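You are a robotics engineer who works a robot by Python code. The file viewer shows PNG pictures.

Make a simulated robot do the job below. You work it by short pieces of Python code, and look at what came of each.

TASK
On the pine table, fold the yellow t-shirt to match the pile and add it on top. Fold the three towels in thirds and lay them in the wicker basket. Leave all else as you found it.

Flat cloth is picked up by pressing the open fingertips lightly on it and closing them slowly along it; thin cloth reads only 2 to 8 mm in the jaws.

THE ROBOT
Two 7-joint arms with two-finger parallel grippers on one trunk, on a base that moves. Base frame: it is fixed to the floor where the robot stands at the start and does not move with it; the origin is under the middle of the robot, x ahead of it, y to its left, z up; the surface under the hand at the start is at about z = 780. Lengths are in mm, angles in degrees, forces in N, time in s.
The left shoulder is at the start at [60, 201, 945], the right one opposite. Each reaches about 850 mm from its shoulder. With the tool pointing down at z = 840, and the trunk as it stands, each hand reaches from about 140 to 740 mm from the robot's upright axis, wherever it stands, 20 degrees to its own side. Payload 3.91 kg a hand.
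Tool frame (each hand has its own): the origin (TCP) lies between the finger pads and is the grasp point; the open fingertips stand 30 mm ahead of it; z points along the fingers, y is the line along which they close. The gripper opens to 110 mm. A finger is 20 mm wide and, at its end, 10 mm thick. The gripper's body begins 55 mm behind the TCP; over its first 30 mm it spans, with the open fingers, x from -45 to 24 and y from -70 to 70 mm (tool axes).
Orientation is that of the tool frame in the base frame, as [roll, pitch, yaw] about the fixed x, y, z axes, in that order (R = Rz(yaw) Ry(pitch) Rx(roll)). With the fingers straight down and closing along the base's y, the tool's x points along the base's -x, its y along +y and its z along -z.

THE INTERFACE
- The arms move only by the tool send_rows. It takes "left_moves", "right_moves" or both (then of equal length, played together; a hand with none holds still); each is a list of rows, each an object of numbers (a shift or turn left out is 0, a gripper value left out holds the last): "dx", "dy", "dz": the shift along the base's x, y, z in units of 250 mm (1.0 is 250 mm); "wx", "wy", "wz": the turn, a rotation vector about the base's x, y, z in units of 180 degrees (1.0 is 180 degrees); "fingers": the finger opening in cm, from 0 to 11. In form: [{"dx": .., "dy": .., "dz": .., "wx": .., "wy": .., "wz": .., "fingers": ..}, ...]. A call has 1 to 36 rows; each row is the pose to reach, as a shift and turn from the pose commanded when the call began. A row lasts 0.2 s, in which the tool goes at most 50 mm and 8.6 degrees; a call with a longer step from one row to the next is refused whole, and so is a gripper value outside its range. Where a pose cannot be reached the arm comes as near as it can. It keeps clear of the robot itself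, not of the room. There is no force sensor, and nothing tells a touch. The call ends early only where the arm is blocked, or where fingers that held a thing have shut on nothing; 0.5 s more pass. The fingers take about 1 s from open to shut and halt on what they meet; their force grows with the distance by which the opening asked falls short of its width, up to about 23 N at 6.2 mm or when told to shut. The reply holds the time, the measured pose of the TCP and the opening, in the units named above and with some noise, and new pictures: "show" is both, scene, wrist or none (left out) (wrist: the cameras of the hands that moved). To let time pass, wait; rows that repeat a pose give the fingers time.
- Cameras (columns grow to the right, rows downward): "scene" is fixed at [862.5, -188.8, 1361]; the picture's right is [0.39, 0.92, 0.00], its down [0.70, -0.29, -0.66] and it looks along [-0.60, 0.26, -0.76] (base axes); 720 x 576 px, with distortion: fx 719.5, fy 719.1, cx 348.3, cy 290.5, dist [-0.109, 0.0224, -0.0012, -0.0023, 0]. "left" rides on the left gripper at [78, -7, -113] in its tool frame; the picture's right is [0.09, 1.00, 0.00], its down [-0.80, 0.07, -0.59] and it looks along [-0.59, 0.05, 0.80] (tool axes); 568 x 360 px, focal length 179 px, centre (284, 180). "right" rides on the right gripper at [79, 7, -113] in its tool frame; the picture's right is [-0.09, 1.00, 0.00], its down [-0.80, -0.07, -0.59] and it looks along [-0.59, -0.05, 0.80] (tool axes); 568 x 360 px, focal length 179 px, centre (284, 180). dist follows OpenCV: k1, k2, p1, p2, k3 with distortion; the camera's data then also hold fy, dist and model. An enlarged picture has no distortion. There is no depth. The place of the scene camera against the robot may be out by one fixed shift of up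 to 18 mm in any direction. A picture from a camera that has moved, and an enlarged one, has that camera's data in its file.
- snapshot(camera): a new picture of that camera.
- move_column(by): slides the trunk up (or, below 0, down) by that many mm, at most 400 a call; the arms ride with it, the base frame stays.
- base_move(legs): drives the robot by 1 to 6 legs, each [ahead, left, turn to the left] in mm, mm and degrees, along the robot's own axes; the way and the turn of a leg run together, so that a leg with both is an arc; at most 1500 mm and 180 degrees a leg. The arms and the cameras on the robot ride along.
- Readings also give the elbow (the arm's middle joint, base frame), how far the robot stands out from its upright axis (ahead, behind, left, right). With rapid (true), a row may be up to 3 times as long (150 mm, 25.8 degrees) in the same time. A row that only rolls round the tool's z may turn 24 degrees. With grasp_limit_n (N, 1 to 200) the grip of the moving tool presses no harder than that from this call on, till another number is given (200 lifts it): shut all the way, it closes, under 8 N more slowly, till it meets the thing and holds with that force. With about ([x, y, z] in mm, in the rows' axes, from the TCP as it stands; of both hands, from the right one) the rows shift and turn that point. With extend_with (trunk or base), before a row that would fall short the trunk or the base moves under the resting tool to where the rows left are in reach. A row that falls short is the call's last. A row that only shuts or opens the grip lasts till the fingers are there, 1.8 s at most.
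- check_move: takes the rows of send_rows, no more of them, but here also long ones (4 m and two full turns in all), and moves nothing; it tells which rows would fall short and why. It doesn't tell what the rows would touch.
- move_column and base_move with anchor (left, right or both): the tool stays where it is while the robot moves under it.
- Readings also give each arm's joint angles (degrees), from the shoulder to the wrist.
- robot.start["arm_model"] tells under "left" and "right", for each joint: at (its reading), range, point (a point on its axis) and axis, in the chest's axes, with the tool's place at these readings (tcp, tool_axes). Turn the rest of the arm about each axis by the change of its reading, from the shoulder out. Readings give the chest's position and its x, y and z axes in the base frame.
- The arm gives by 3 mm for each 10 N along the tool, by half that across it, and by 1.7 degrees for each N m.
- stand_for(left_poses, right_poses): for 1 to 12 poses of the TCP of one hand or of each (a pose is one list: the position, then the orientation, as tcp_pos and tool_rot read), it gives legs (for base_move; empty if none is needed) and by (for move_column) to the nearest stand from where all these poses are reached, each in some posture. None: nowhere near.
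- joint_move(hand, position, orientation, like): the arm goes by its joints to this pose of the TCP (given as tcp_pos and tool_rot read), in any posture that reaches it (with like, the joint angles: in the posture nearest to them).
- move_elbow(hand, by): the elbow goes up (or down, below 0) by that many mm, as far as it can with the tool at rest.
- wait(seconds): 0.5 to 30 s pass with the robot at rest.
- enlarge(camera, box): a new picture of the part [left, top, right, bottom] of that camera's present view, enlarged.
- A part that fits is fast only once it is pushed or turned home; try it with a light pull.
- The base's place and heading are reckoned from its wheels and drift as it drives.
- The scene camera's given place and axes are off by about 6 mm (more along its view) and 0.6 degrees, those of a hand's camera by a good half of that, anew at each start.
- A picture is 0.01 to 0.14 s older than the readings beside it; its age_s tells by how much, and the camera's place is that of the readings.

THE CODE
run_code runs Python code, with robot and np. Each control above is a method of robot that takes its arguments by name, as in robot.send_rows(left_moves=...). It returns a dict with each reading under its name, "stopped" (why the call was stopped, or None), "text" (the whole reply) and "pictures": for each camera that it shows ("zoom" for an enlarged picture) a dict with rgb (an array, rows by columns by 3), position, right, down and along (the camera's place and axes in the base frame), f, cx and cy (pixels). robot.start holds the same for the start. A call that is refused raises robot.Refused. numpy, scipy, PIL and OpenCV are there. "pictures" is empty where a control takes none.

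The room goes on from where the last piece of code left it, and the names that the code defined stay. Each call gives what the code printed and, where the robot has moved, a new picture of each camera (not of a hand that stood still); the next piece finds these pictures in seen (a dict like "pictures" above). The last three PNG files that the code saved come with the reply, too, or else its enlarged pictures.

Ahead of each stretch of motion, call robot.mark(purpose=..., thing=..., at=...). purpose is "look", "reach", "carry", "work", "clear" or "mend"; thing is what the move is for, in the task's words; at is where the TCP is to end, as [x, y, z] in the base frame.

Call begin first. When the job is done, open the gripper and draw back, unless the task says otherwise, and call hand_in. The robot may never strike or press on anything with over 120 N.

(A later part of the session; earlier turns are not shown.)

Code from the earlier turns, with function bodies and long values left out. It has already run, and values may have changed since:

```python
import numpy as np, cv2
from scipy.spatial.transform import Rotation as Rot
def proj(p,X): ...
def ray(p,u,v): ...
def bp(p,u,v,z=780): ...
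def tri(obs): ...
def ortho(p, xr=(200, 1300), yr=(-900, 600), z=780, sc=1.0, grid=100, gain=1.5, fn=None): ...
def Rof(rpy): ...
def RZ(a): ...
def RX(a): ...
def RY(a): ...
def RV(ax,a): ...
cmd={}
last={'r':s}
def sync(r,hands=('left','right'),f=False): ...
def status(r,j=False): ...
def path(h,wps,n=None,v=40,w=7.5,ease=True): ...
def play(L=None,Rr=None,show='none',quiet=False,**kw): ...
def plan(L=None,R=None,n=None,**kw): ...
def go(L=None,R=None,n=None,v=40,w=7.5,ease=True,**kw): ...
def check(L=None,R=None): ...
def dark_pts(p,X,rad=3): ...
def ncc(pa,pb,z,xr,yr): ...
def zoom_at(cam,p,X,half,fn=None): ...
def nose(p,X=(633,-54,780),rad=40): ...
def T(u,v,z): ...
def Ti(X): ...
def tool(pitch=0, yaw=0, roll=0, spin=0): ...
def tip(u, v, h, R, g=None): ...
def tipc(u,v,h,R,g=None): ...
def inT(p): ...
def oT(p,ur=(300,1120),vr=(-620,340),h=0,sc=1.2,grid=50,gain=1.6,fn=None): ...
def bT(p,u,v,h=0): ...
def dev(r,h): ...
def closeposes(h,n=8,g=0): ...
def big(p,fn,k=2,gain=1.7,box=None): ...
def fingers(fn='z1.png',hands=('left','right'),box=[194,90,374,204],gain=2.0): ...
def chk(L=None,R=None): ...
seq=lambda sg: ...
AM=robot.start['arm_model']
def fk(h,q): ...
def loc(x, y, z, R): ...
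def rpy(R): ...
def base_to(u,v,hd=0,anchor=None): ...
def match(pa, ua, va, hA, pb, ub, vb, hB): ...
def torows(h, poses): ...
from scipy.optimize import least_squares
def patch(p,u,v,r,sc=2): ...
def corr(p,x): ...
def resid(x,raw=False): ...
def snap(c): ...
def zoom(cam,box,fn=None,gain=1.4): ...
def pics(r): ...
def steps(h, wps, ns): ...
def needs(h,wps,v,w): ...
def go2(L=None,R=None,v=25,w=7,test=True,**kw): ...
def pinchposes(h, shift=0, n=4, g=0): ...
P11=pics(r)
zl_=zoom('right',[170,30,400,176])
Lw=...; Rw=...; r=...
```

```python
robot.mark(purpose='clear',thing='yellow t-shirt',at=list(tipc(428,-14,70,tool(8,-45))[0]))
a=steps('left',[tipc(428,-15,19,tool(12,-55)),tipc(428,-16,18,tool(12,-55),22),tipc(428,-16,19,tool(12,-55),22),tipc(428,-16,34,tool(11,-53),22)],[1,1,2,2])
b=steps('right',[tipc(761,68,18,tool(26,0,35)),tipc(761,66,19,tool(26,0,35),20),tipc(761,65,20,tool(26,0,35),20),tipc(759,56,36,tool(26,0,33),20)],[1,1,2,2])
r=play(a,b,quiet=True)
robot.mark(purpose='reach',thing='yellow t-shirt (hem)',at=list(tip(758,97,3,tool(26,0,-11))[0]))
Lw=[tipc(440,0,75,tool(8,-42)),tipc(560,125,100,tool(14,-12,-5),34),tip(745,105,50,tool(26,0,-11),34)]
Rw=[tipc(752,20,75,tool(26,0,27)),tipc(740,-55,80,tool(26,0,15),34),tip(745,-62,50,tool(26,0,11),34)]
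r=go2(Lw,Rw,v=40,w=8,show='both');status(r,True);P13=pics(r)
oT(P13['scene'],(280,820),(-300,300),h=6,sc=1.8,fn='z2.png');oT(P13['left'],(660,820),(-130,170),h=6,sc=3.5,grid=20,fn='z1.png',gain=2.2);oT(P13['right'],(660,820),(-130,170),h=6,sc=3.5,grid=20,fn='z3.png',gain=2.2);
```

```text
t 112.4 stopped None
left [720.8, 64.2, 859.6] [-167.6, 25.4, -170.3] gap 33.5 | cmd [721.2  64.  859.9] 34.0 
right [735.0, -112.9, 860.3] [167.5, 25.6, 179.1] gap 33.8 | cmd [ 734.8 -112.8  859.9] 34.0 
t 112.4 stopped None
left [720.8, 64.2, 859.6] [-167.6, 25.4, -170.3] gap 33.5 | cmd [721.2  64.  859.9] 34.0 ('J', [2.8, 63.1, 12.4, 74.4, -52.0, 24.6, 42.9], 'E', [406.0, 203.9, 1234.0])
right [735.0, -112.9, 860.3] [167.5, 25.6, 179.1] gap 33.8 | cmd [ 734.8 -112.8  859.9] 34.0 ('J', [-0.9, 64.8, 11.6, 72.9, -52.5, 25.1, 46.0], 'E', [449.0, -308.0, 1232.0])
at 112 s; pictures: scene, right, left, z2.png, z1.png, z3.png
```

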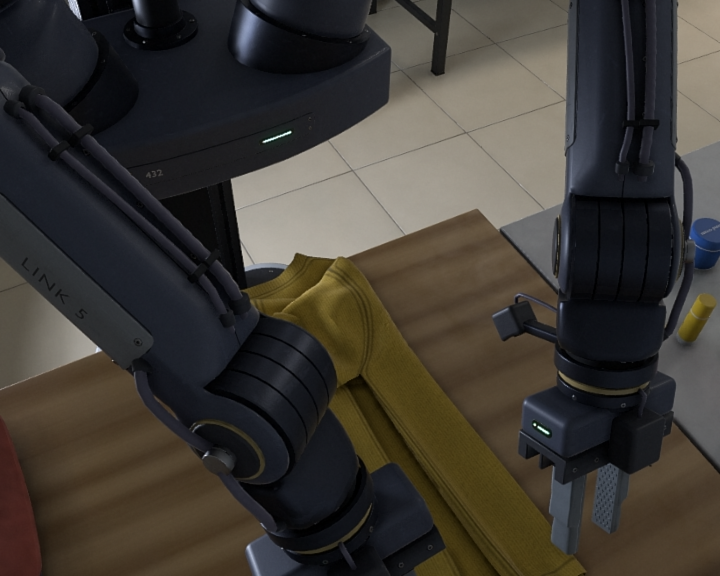

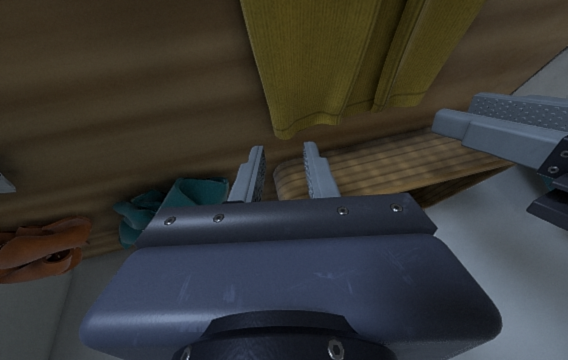

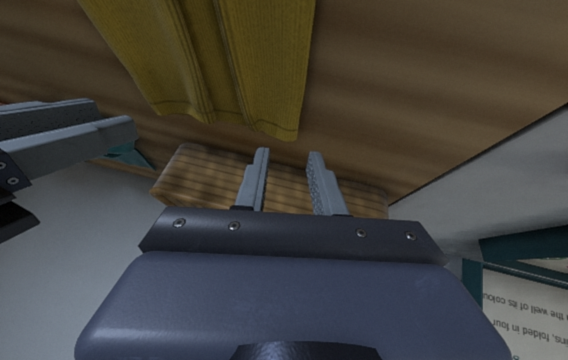

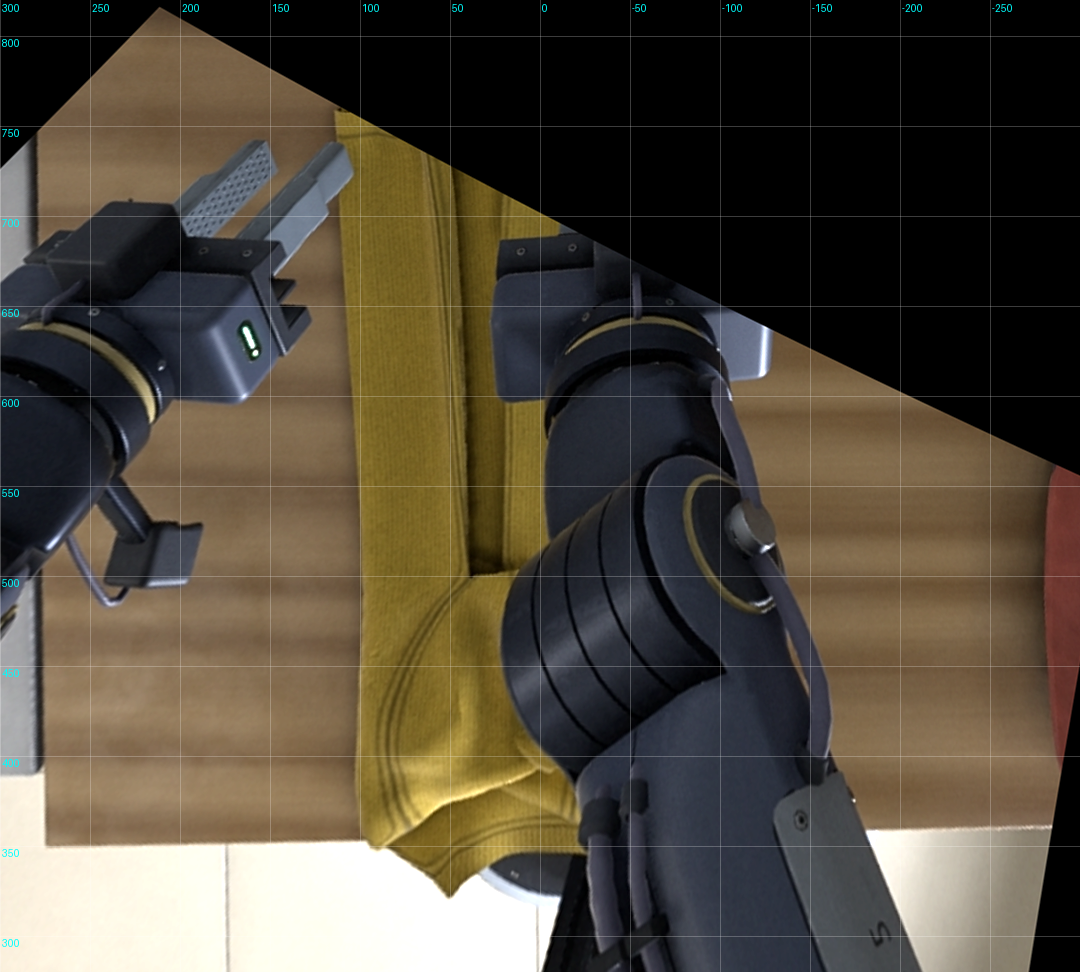

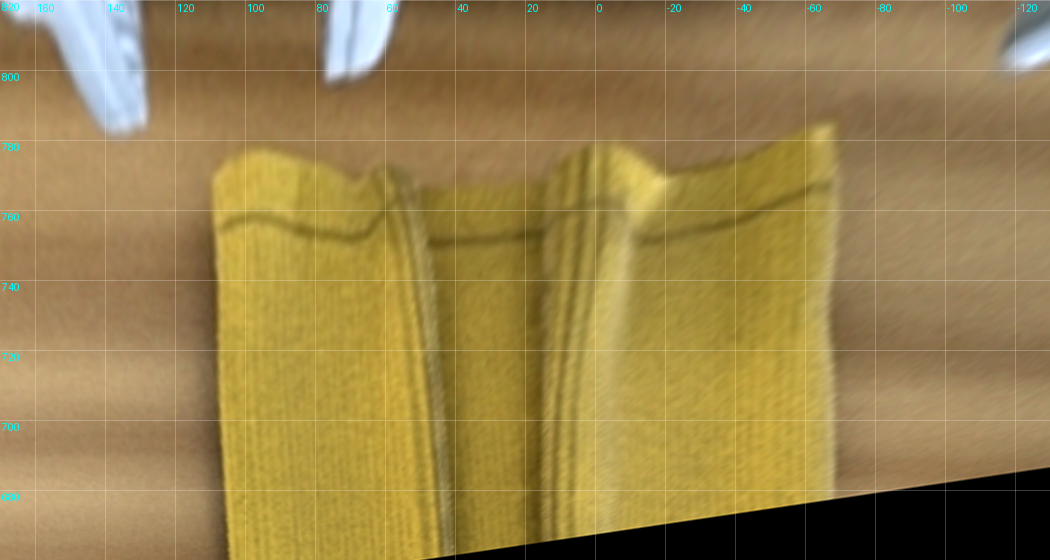

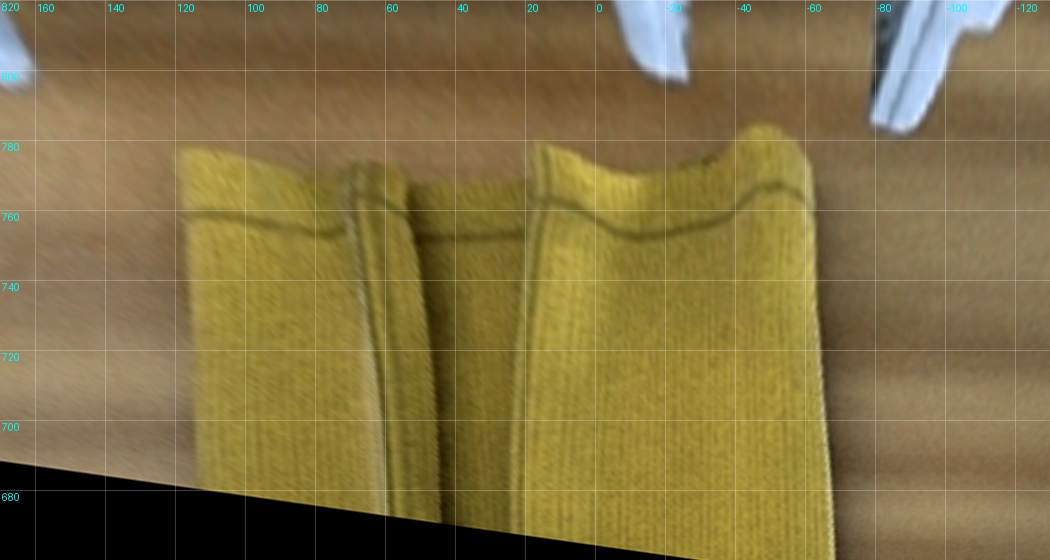

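```python
def halfpath(v0,v1,sg):
    W=[(758,25,26),(720,95,24),(650,150,18),(560,170,8),(470,135,-2),(400,75,-8),(366,28,-10)]
    return [tipc(u,v0+(v1-v0)*i/(len(W)-1),h,tool(p,0,-sg*13)) for i,(u,h,p) in enumerate(W)]
Lg=tip(758,101,3,tool(26,0,-11));Rg=tip(758,-49,3,tool(26,0,11))
t=chk([Lg,tip(758,89,4,tool(26,0,-11))]+halfpath(89,75,1),[Rg,tip(758,-37,4,tool(26,0,11))]+halfpath(-37,-51,-1))
```

```text
every row is in reach
at 112 s; pictures: scene
```

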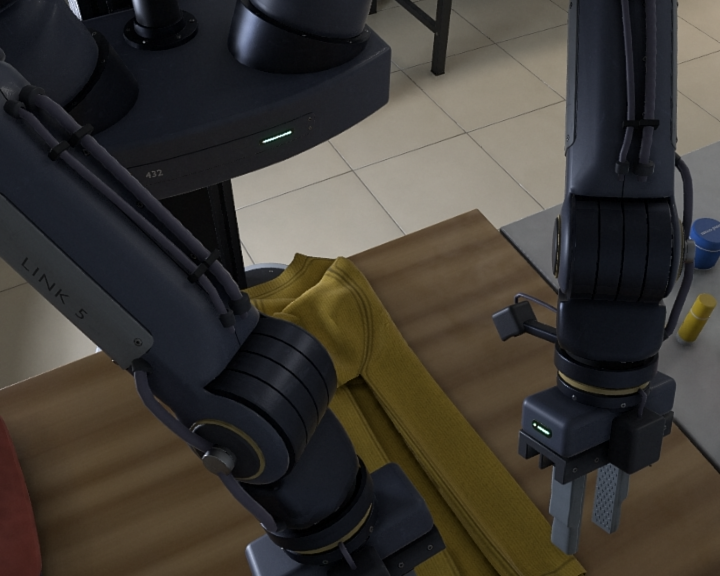

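```python
r=go([Lg],[Rg],n=5,quiet=True);print(dev(r,'left'),dev(r,'right'))
r=play(pinchposes('left',-10,3),pinchposes('right',10,3));print(dev(r,'left'),dev(r,'right'))
fingers()
```

```text
[-0.6  0.1  2.4] [-0.8 -0.2  1.8]
t 115.1 stopped None
left [735.2, 51.2, 814.9] [-167.8, 25.4, -170.3] gap 3.5 | cmd [735.3  51.2 814.8] 0.0 
right [746.1, -88.8, 816.1] [167.9, 25.4, 179.2] gap 5.8 | cmd [746.1 -89.1 814.8] 0.0 
[-0.1  0.   0.1] [0.  0.3 1.3]
at 115 s; pictures: scene, right, left, z1.png
```

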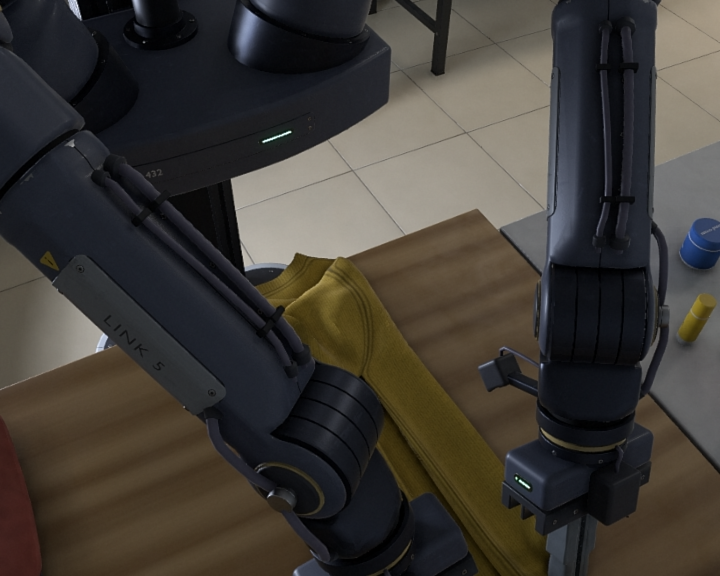

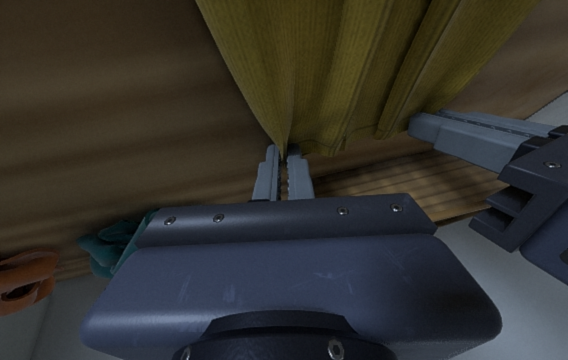

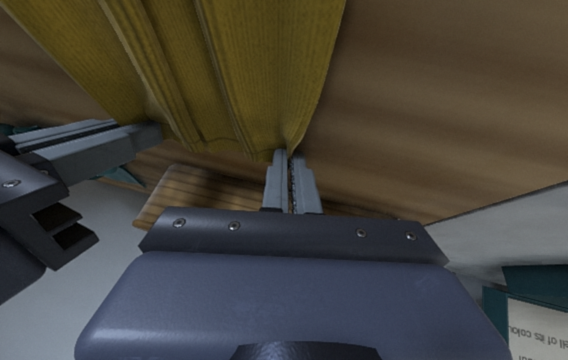

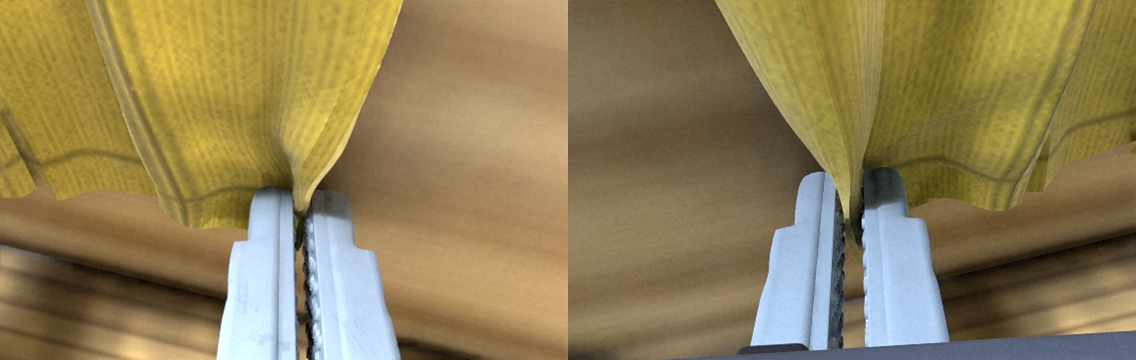

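```python
def halfpath(v0,v1,sg):
    W=[(752,28,26),(715,92,25),(650,145,22),(560,165,15),(470,135,8),(405,80,3),(372,34,0)]
    return [tipc(u,v0+(v1-v0)*i/(len(W)-1),h,tool(p,0,-sg*13)) for i,(u,h,p) in enumerate(W)]
robot.mark(purpose='work',thing='yellow t-shirt (fold in half)',at=list(halfpath(92,79,1)[-1][0]))
r=go2(halfpath(92,79,1),halfpath(-41,-58,-1),v=28,show='both');status(r,True);P14=pics(r)
oT(P14['scene'],(280,660),(-200,220),h=12,sc=2.5,fn='z2.png');zoom('scene',[170,210,470,450],'z1.png',2.0);
```

```text
t 120.3 stopped None
left [364.2, 12.1, 844.0] [-167.1, 0.0, -175.7] gap 3.5 | cmd [364.3  12.  843.2] 0.0 
right [375.4, -137.5, 843.6] [166.8, 0.1, -175.4] gap 3.8 | cmd [ 375.9 -138.   843.2] 0.0 
t 120.3 stopped None
left [364.2, 12.1, 844.0] [-167.1, 0.0, -175.7] gap 3.5 | cmd [364.3  12.  843.2] 0.0 ('J', [-15.5, 45.3, -3.2, 133.1, -56.3, 5.6, 69.5], 'E', [340.0, 154.0, 1341.0])
right [375.4, -137.5, 843.6] [166.8, 0.1, -175.4] gap 3.8 | cmd [ 375.9 -138.   843.2] 0.0 ('J', [-17.0, 46.1, -3.2, 132.6, -55.8, 5.4, 70.1], 'E', [373.0, -282.0, 1340.0])
at 120 s; pictures: scene, right, left, z2.png, z1.png
```

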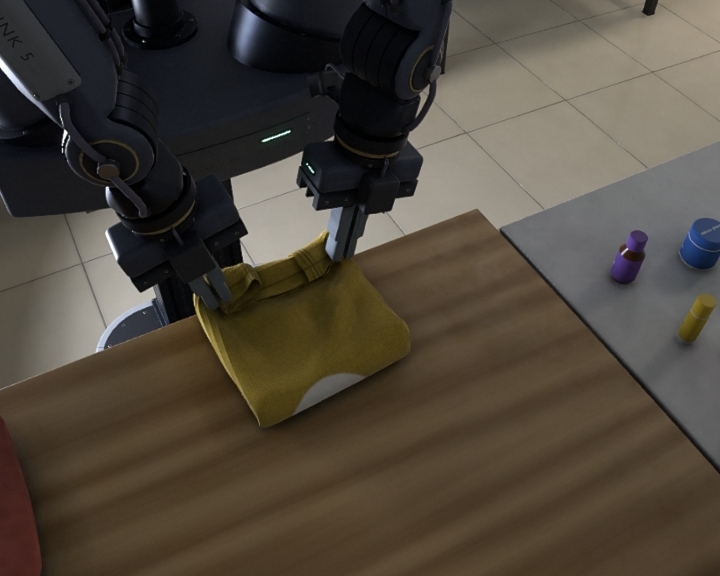

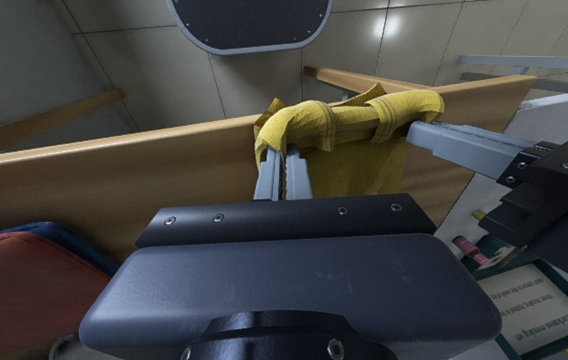

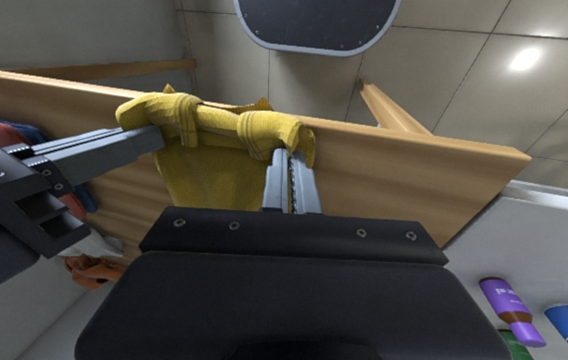

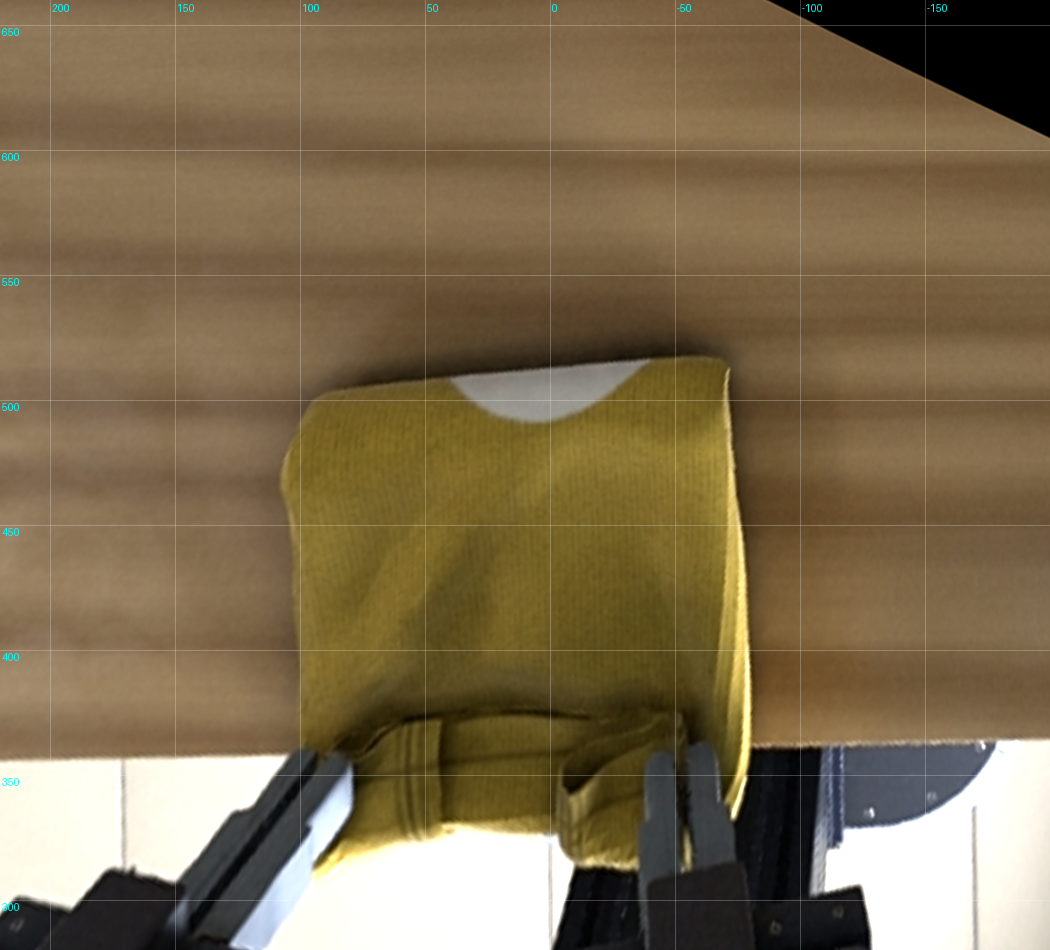

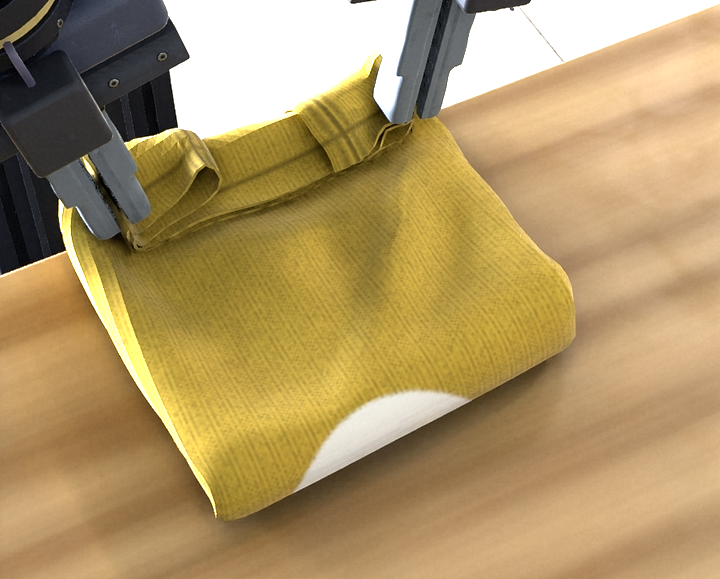

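```python
seq=lambda v,sg:[tipc(425,v,100,tool(6,0,-sg*13)),tipc(508,v,148,tool(14,0,-sg*13)),tipc(478,v,90,tool(20,0,-sg*13)),tipc(455,v,34,tool(22,0,-sg*13))]
robot.mark(purpose='mend',thing='yellow t-shirt (set the middle crease)',at=list(seq(79,1)[-1][0]))
r=go2(seq(80,1),seq(-57,-1),v=26,show='both');status(r,True);P15=pics(r)
oT(P15['scene'],(280,660),(-200,220),h=12,sc=2.5,fn='z2.png');zoom('scene',[170,210,500,474],'z1.png',2.0);
```

```text
t 124.5 stopped None
left [435.3, 18.6, 841.8] [-166.1, 21.7, -170.4] gap 3.5 | cmd [435.8  18.  841.1] 0.0 
right [447.7, -130.2, 841.2] [166.0, 21.4, 179.5] gap 3.8 | cmd [ 447.3 -131.   841.1] 0.0 
t 124.5 stopped None
left [435.3, 18.6, 841.8] [-166.1, 21.7, -170.4] gap 3.5 | cmd [435.8  18.  841.1] 0.0 ('J', [-40.1, 55.3, -30.0, 133.3, -21.0, -24.4, 45.2], 'E', [330.0, 30.0, 1338.0])
right [447.7, -130.2, 841.2] [166.0, 21.4, 179.5] gap 3.8 | cmd [ 447.3 -131.   841.1] 0.0 ('J', [-56.3, 66.0, -45.9, 132.1, -43.9, -33.1, 78.9], 'E', [297.0, -80.0, 1313.0])
at 125 s; pictures: scene, right, left, z2.png, z1.png
```

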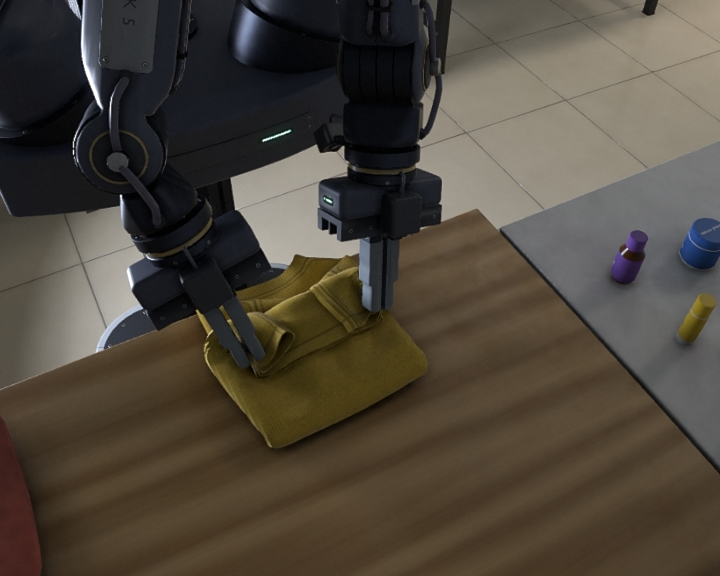

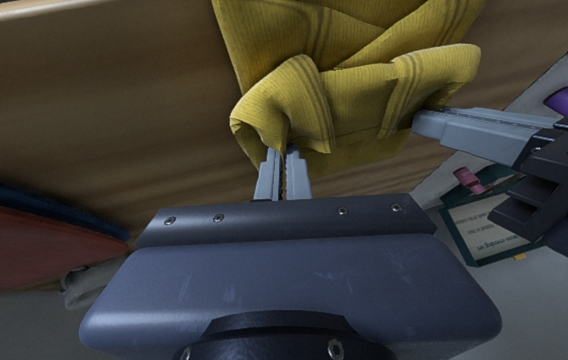

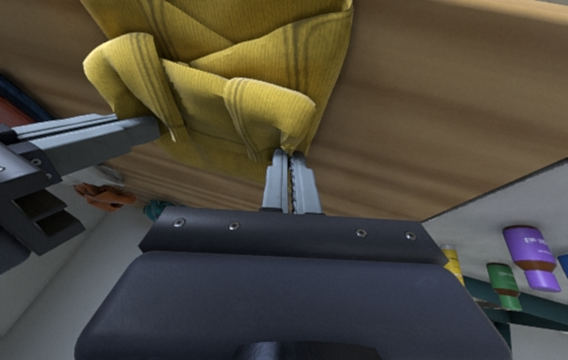

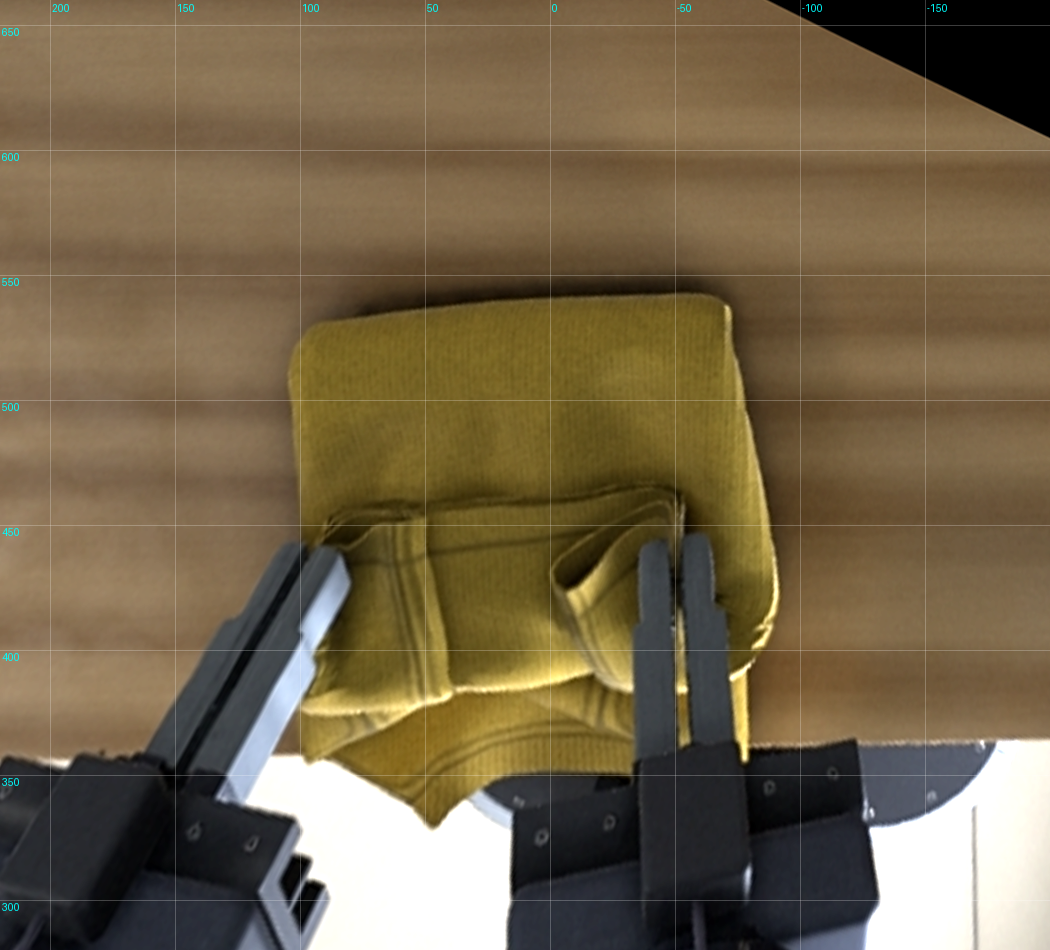

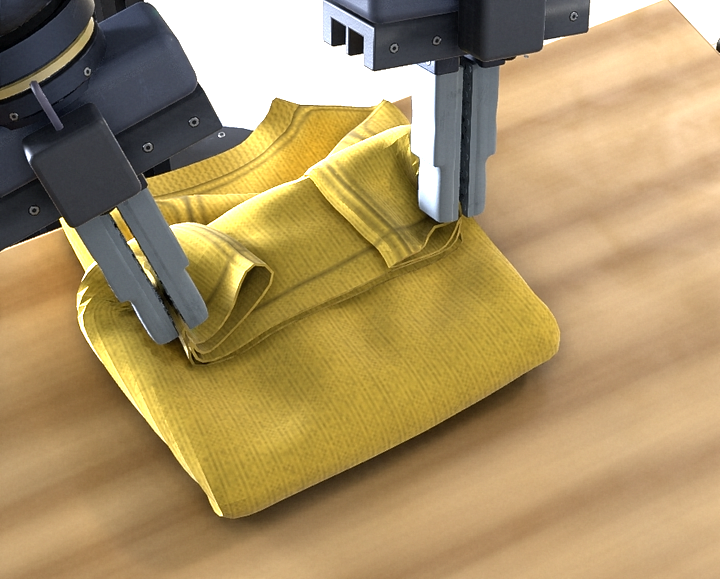

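```python
robot.mark(purpose='clear',thing='yellow t-shirt',at=list(tipc(430,200,150,tool(-5))[0]))
f=lambda v,sg:[tipc(438,v,34,tool(18,0,-sg*13)),tipc(437,v,34,tool(18,0,-sg*13),26),tipc(436,v,35,tool(18,0,-sg*13),26),tipc(432,v+sg*4,62,tool(14,0,-sg*13),26)]
r=play(steps('left',f(80,1),[2,1,2,2]),steps('right',f(-57,-1),[2,1,2,2]),quiet=True)
robot.mark(purpose='reach',thing='yellow t-shirt (middle crease)',at=list(tip(525,12,5,tool(0,90))[0]))
Lw=[tipc(440,150,130,tool(0,0,-8)),tipc(460,230,180,tool(-5,-5,0),40),tipc(470,270,200,tool(-5,-15,0),40)]
Rw=[tipc(450,-80,110,tool(0,12,6)),tipc(500,-40,110,tool(0,50,0),40),tipc(525,12,80,tool(0,90),40)]
r=go2(Lw,Rw,v=40,w=8.3,show='both');status(r,True);P16=pics(r)
oT(P16['scene'],(280,660),(-200,220),h=15,sc=2.5,fn='z2.png');oT(P16['right'],(280,660),(-200,220),h=15,sc=2.5,fn='z3.png');zoom('scene',[170,210,500,474],'z1.png',2.0);
```

```text
t 131.0 stopped None
left [450.8, 203.7, 1010.1] [-179.9, -5.1, 169.5] gap 40.5 | cmd [ 450.5  202.8 1009.9] 40.0 
right [522.5, -49.2, 890.8] [179.7, 0.2, -85.8] gap 39.8 | cmd [522.5 -49.8 890. ] 40.0 
t 131.0 stopped None
left [450.8, 203.7, 1010.1] [-179.9, -5.1, 169.5] gap 40.5 | cmd [ 450.5  202.8 1009.9] 40.0 ('J', [5.3, 19.3, 4.0, 107.5, -26.3, 60.7, -0.7], 'E', [213.0, 243.0, 1392.0])
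right [522.5, -49.2, 890.8] [179.7, 0.2, -85.8] gap 39.8 | cmd [522.5 -49.8 890. ] 40.0 ('J', [-57.6, 67.5, -48.1, 93.0, -143.0, -47.8, 90.4], 'E', [292.0, -71.0, 1307.0])
at 131 s; pictures: scene, right, left, z2.png, z3.png, z1.png
```

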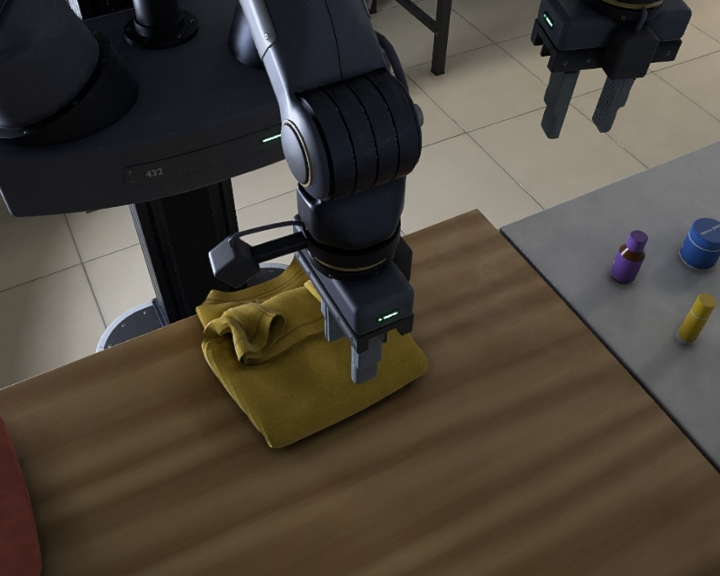

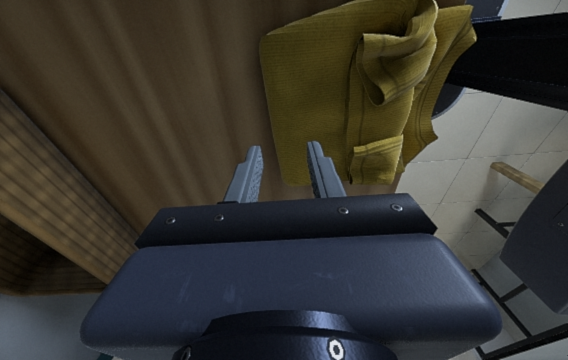

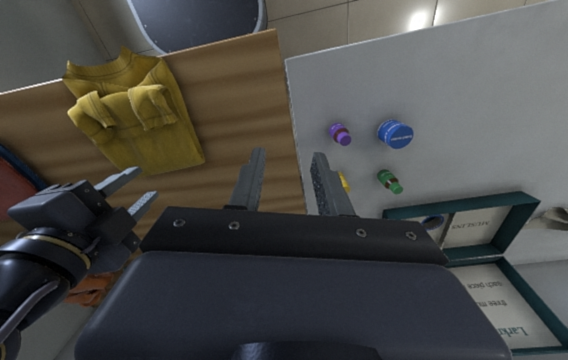

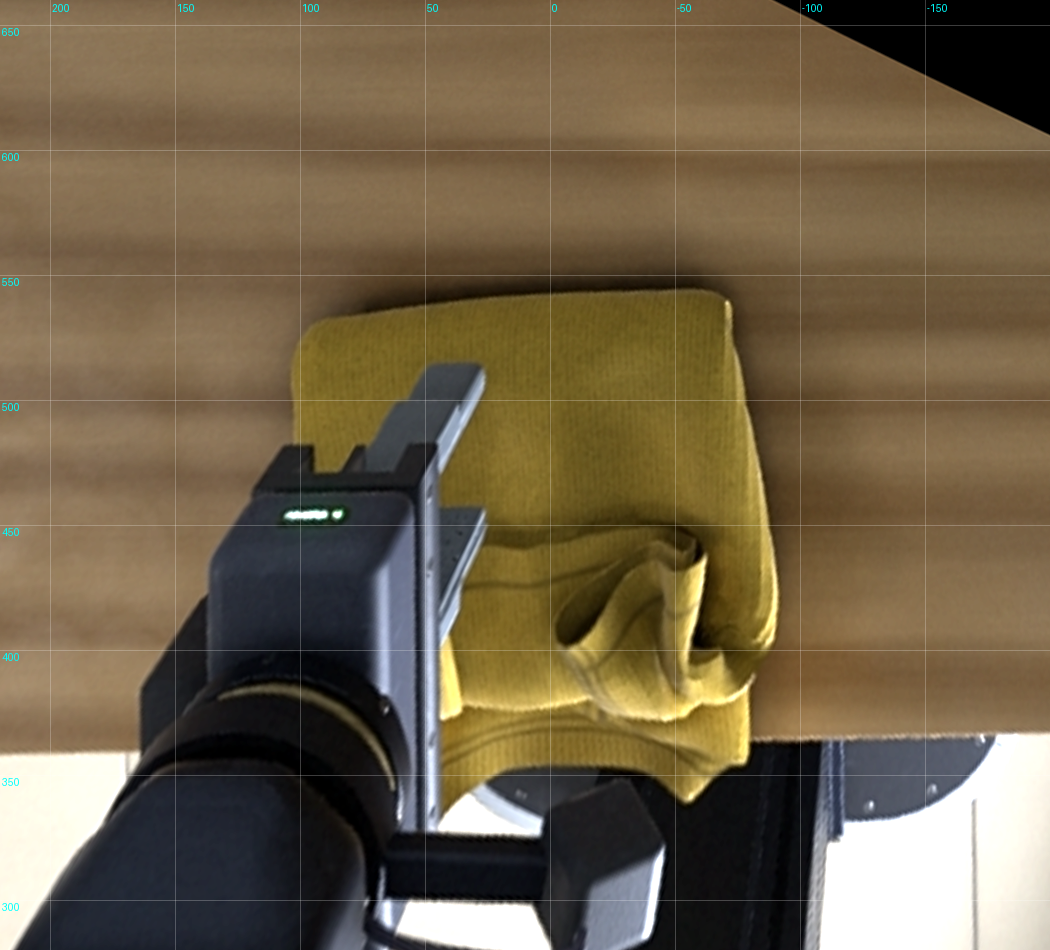

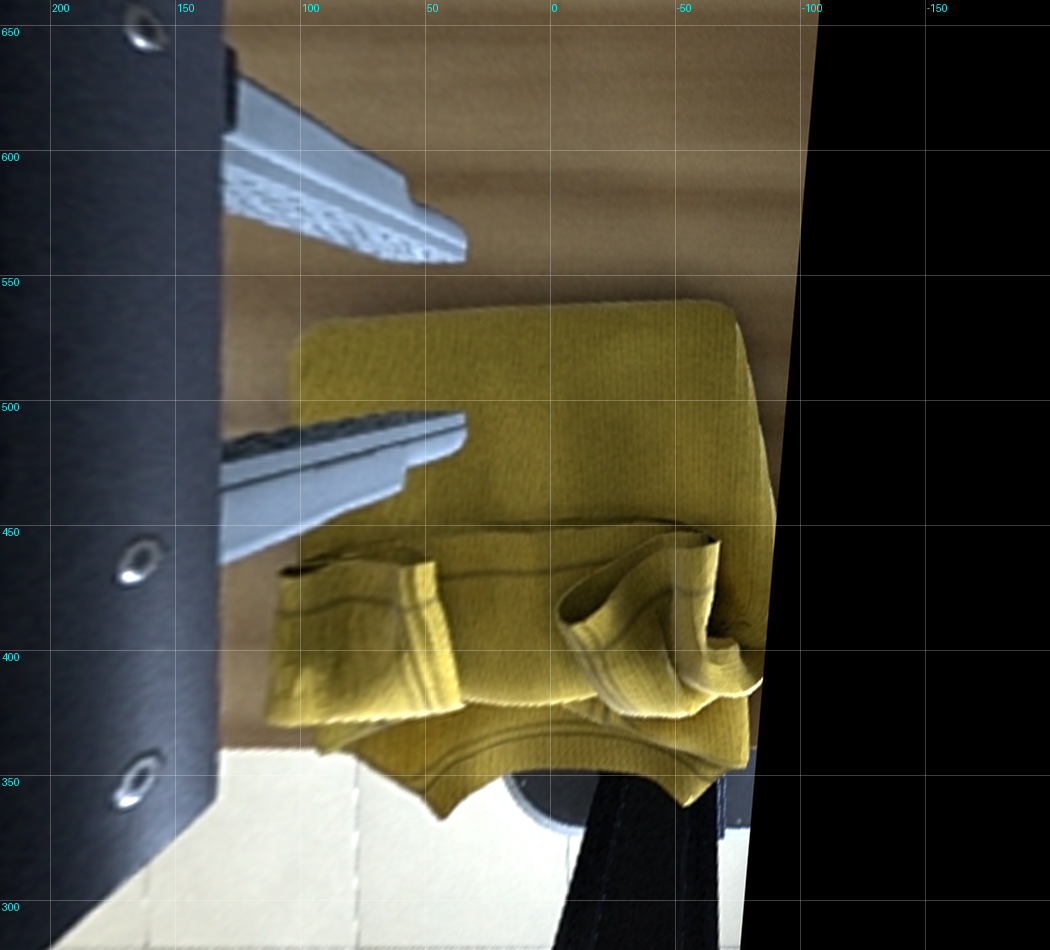

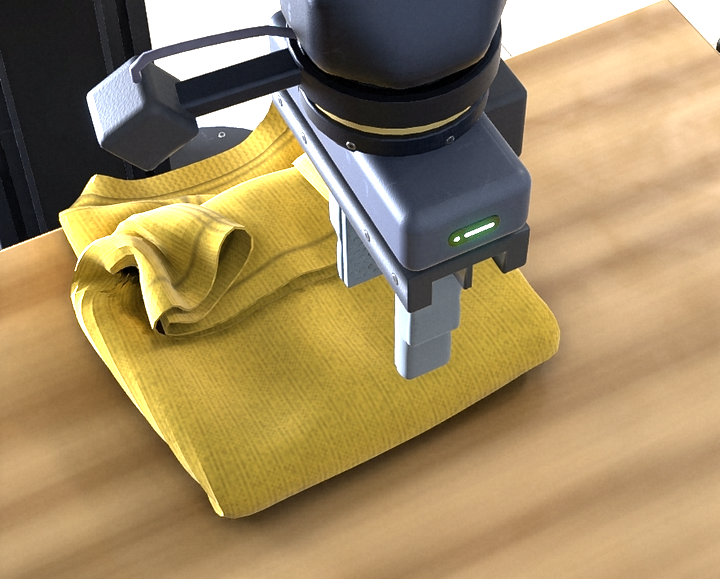

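```python
UP=487
carry=[tip(527,13,4,tool(0,90)),tipc(515,13,60,tool(0,90)),tipc(470,10,170,tool(0,85)),tipc(450,-30,270,tool(-5,70)),tipc(480,-250,300,tool(-5,30)),tipc(UP,-500,285,tool(0,0,-15)),tipc(UP,-490,240,tool(0,0,-20)),tipc(UP,-380,125,tool(0,0,-35)),tipc(UP,-285,52,tool(0,0,-45))]
t=chk(None,carry)
def ik(h,p,R,like,wts=None):
    rr=last['r'];C=np.array(rr['chest axes']).T;pc=C.T@(np.array(p)-rr['chest position']);Rc=C.T@R.as_matrix();rg=np.array(AM[h]['range'])
    def f(q):
        a,b,_=fk(h,q);return np.r_[(a-pc),300*Rot.from_matrix(b@Rc.T).as_rotvec(),0.02*(q-np.array(like))]
    s_=least_squares(f,np.clip(like,rg[:,0]+1,rg[:,1]-1),bounds=(rg[:,0],rg[:,1]));a,b,pts=fk(h,s_.x)
    return s_.x.round(0),round(float(np.linalg.norm(f(s_.x)[:6])),1),Ti(C@pts[3]+rr['chest position']).round()
for w in carry: print(ik('right',w[0],w[1],[0,35,10,105,-30,50,0]))
```

```text
every row is in reach
(array([-13.,  66.,  14.,  91., -50.,  43., -28.]), 0.0, array([ 428., -175., 1247.]))
(array([-14.,  58.,  17.,  95., -47.,  48., -28.]), 0.0, array([ 406., -191., 1285.]))
(array([-16.,  42.,  23., 102., -38.,  58., -23.]), 0.0, array([ 344., -222., 1352.]))
(array([-17.,  29.,  24.,  99., -30.,  75., -16.]), 0.0, array([ 283., -248., 1390.]))
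(array([  3.,  14.,  10.,  96., -25.,  78., -16.]), 0.0, array([ 207., -310., 1402.]))
(array([ 20.,  16.,  -6.,  85., -33.,  67., -16.]), 0.0, array([ 211., -333., 1391.]))
(array([ 17.,  18.,  -8.,  94., -41.,  58.,  -5.]), 0.0, array([ 224., -331., 1388.]))
(array([ -5.,  35., -15., 112., -68.,  50.,  46.]), 0.0, array([ 321., -273., 1360.]))
(array([-24.,  60., -23., 108., -63.,  51.,  67.]), 0.0, array([ 393., -138., 1295.]))
at 131 s; pictures: scene
```

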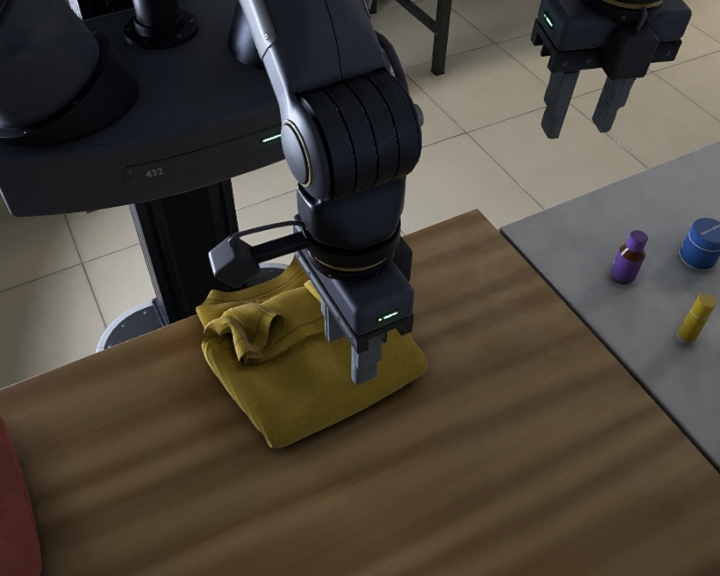

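```python
r=go2(None,[tipc(527,13,45,tool(0,90,11),38),tipc(526,13,7,tool(0,90,11),38)],v=16,show='wrist');print(dev(r,'right'))
fingers('z1.png',hands=('right',))
```

```text
t 132.7 stopped None
left [450.3, 203.4, 1010.1] [-179.9, -5.1, 169.5] gap 40.5 | cmd [ 450.5  202.8 1009.9] 40.0 
right [528.5, -47.3, 816.5] [168.8, 0.2, -85.7] gap 39.8 | cmd [529.2 -48.2 816.4] 38.0 
[-0.7  0.9  0.1]
at 133 s; pictures: scene, right, z1.png
```

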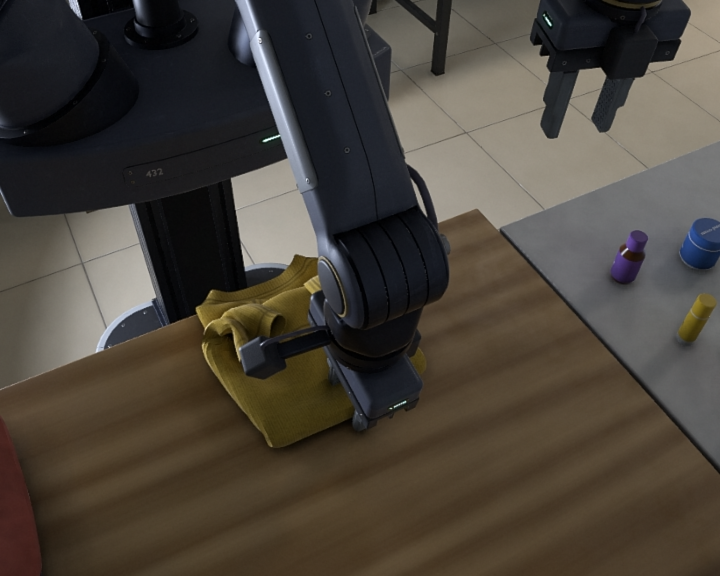

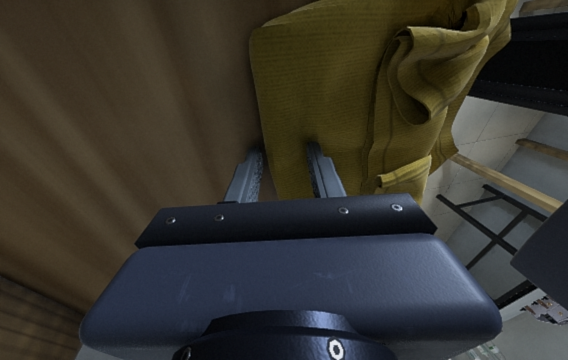

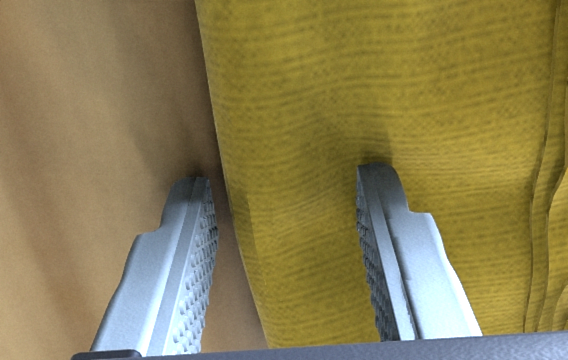

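```python
b=steps('right',[tipc(521,13,4,tool(0,90,11),0),tipc(521,13,4,tool(0,90,11),0)],[4,1])
r=play(None,b,show='wrist');print(dev(r,'right'))
fingers('z1.png',hands=('right',))
```

```text
t 134.1 stopped None
left [450.3, 203.4, 1009.9] [-179.9, -5.1, 169.5] gap 40.5 | cmd [ 450.5  202.8 1009.9] 40.0 
right [524.5, -48.4, 815.9] [168.9, -0.1, -85.8] gap 6.5 | cmd [524.2 -48.6 813.4] 0.0 
[0.3 0.2 2.5]
at 135 s; pictures: scene, right, z1.png
```

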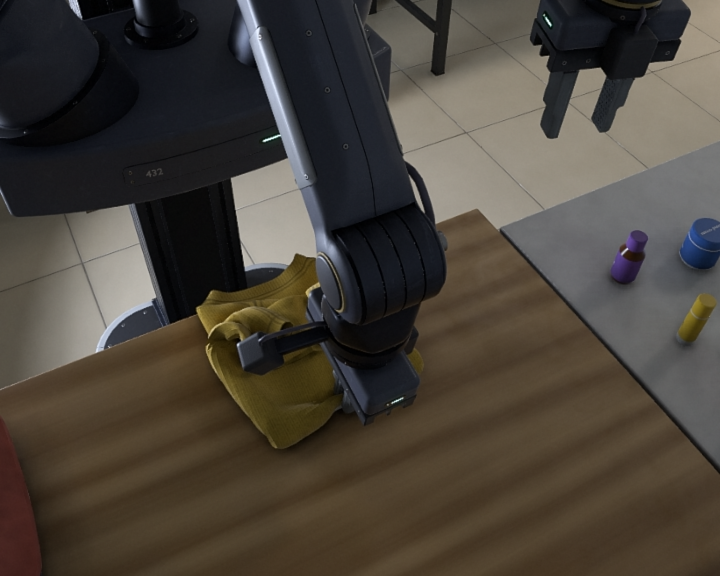

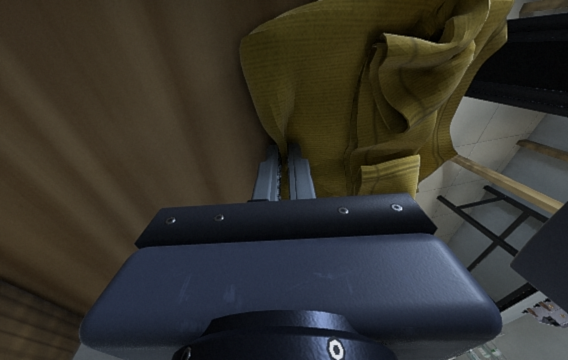

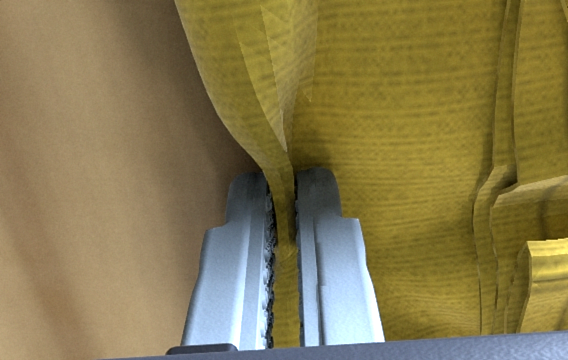

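```python
robot.mark(purpose='carry',thing='yellow t-shirt (onto the pile)',at=list(tipc(UP,-285,52,tool(0,0,-45))[0]))
r=go2(None,[tipc(518,13,50,tool(0,90,8)),tipc(505,10,150,tool(0,84,3)),tipc(520,-10,265,tool(0,60,0))],v=24,w=6,show='both');status(r,True)
P17={k:snap(k) for k in('left','scene')}
zoom('left',[0,0,260,165],'z1.png',2.0);
```

```text
t 137.8 stopped None
left [450.3, 203.4, 1010.0] [-179.9, -5.1, 169.5] gap 40.5 | cmd [ 450.5  202.8 1009.9] 40.0 
right [518.9, -71.7, 1076.3] [-179.9, 0.0, -115.5] gap 4.2 | cmd [ 519.2  -72.1 1075. ] 0.0 
t 137.8 stopped None
left [450.3, 203.4, 1010.0] [-179.9, -5.1, 169.5] gap 40.5 | cmd [ 450.5  202.8 1009.9] 40.0 ('J', [5.2, 19.3, 4.0, 107.6, -26.3, 60.6, -0.7], 'E', [213.1, 243.0, 1392.0])
right [518.9, -71.7, 1076.3] [-179.9, 0.0, -115.5] gap 4.2 | cmd [ 519.2  -72.1 1075. ] 0.0 ('J', [-71.7, 56.9, -72.0, 87.3, -145.6, -75.1, 118.8], 'E', [215.0, -91.0, 1361.0])
at 139 s; pictures: scene, right, z1.png
```

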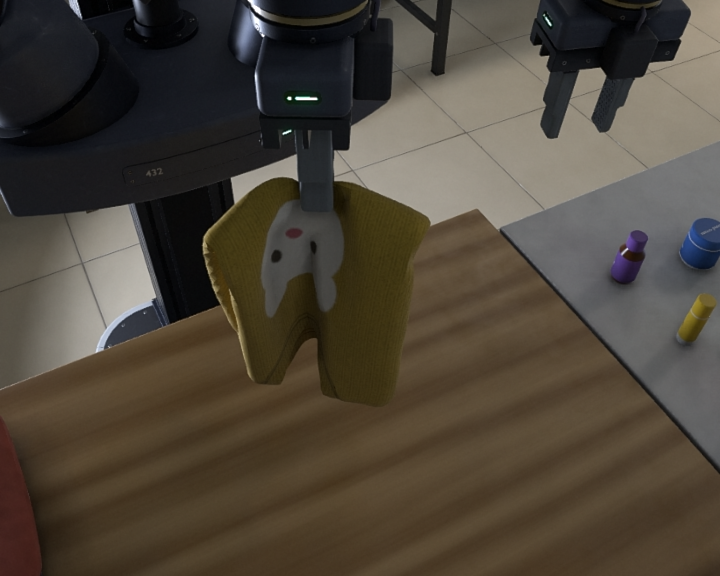

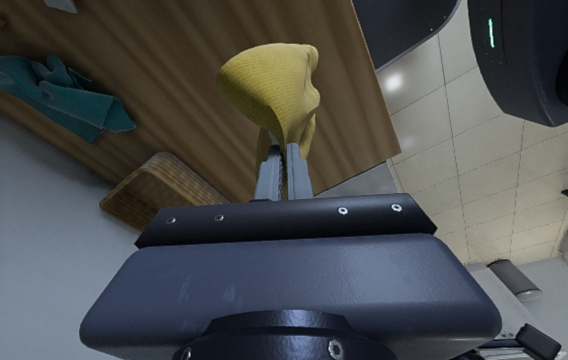

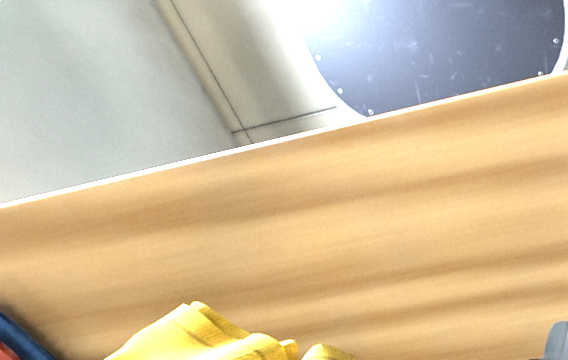

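```python
zoom('left',[0,110,240,262],'z1.png',1.6);zoom('scene',[170,160,470,420],'z2.png',2.2);big(P17['left'],'z3.png')
```

```text
at 140 s; pictures: z1.png, z2.png, z3.png
```

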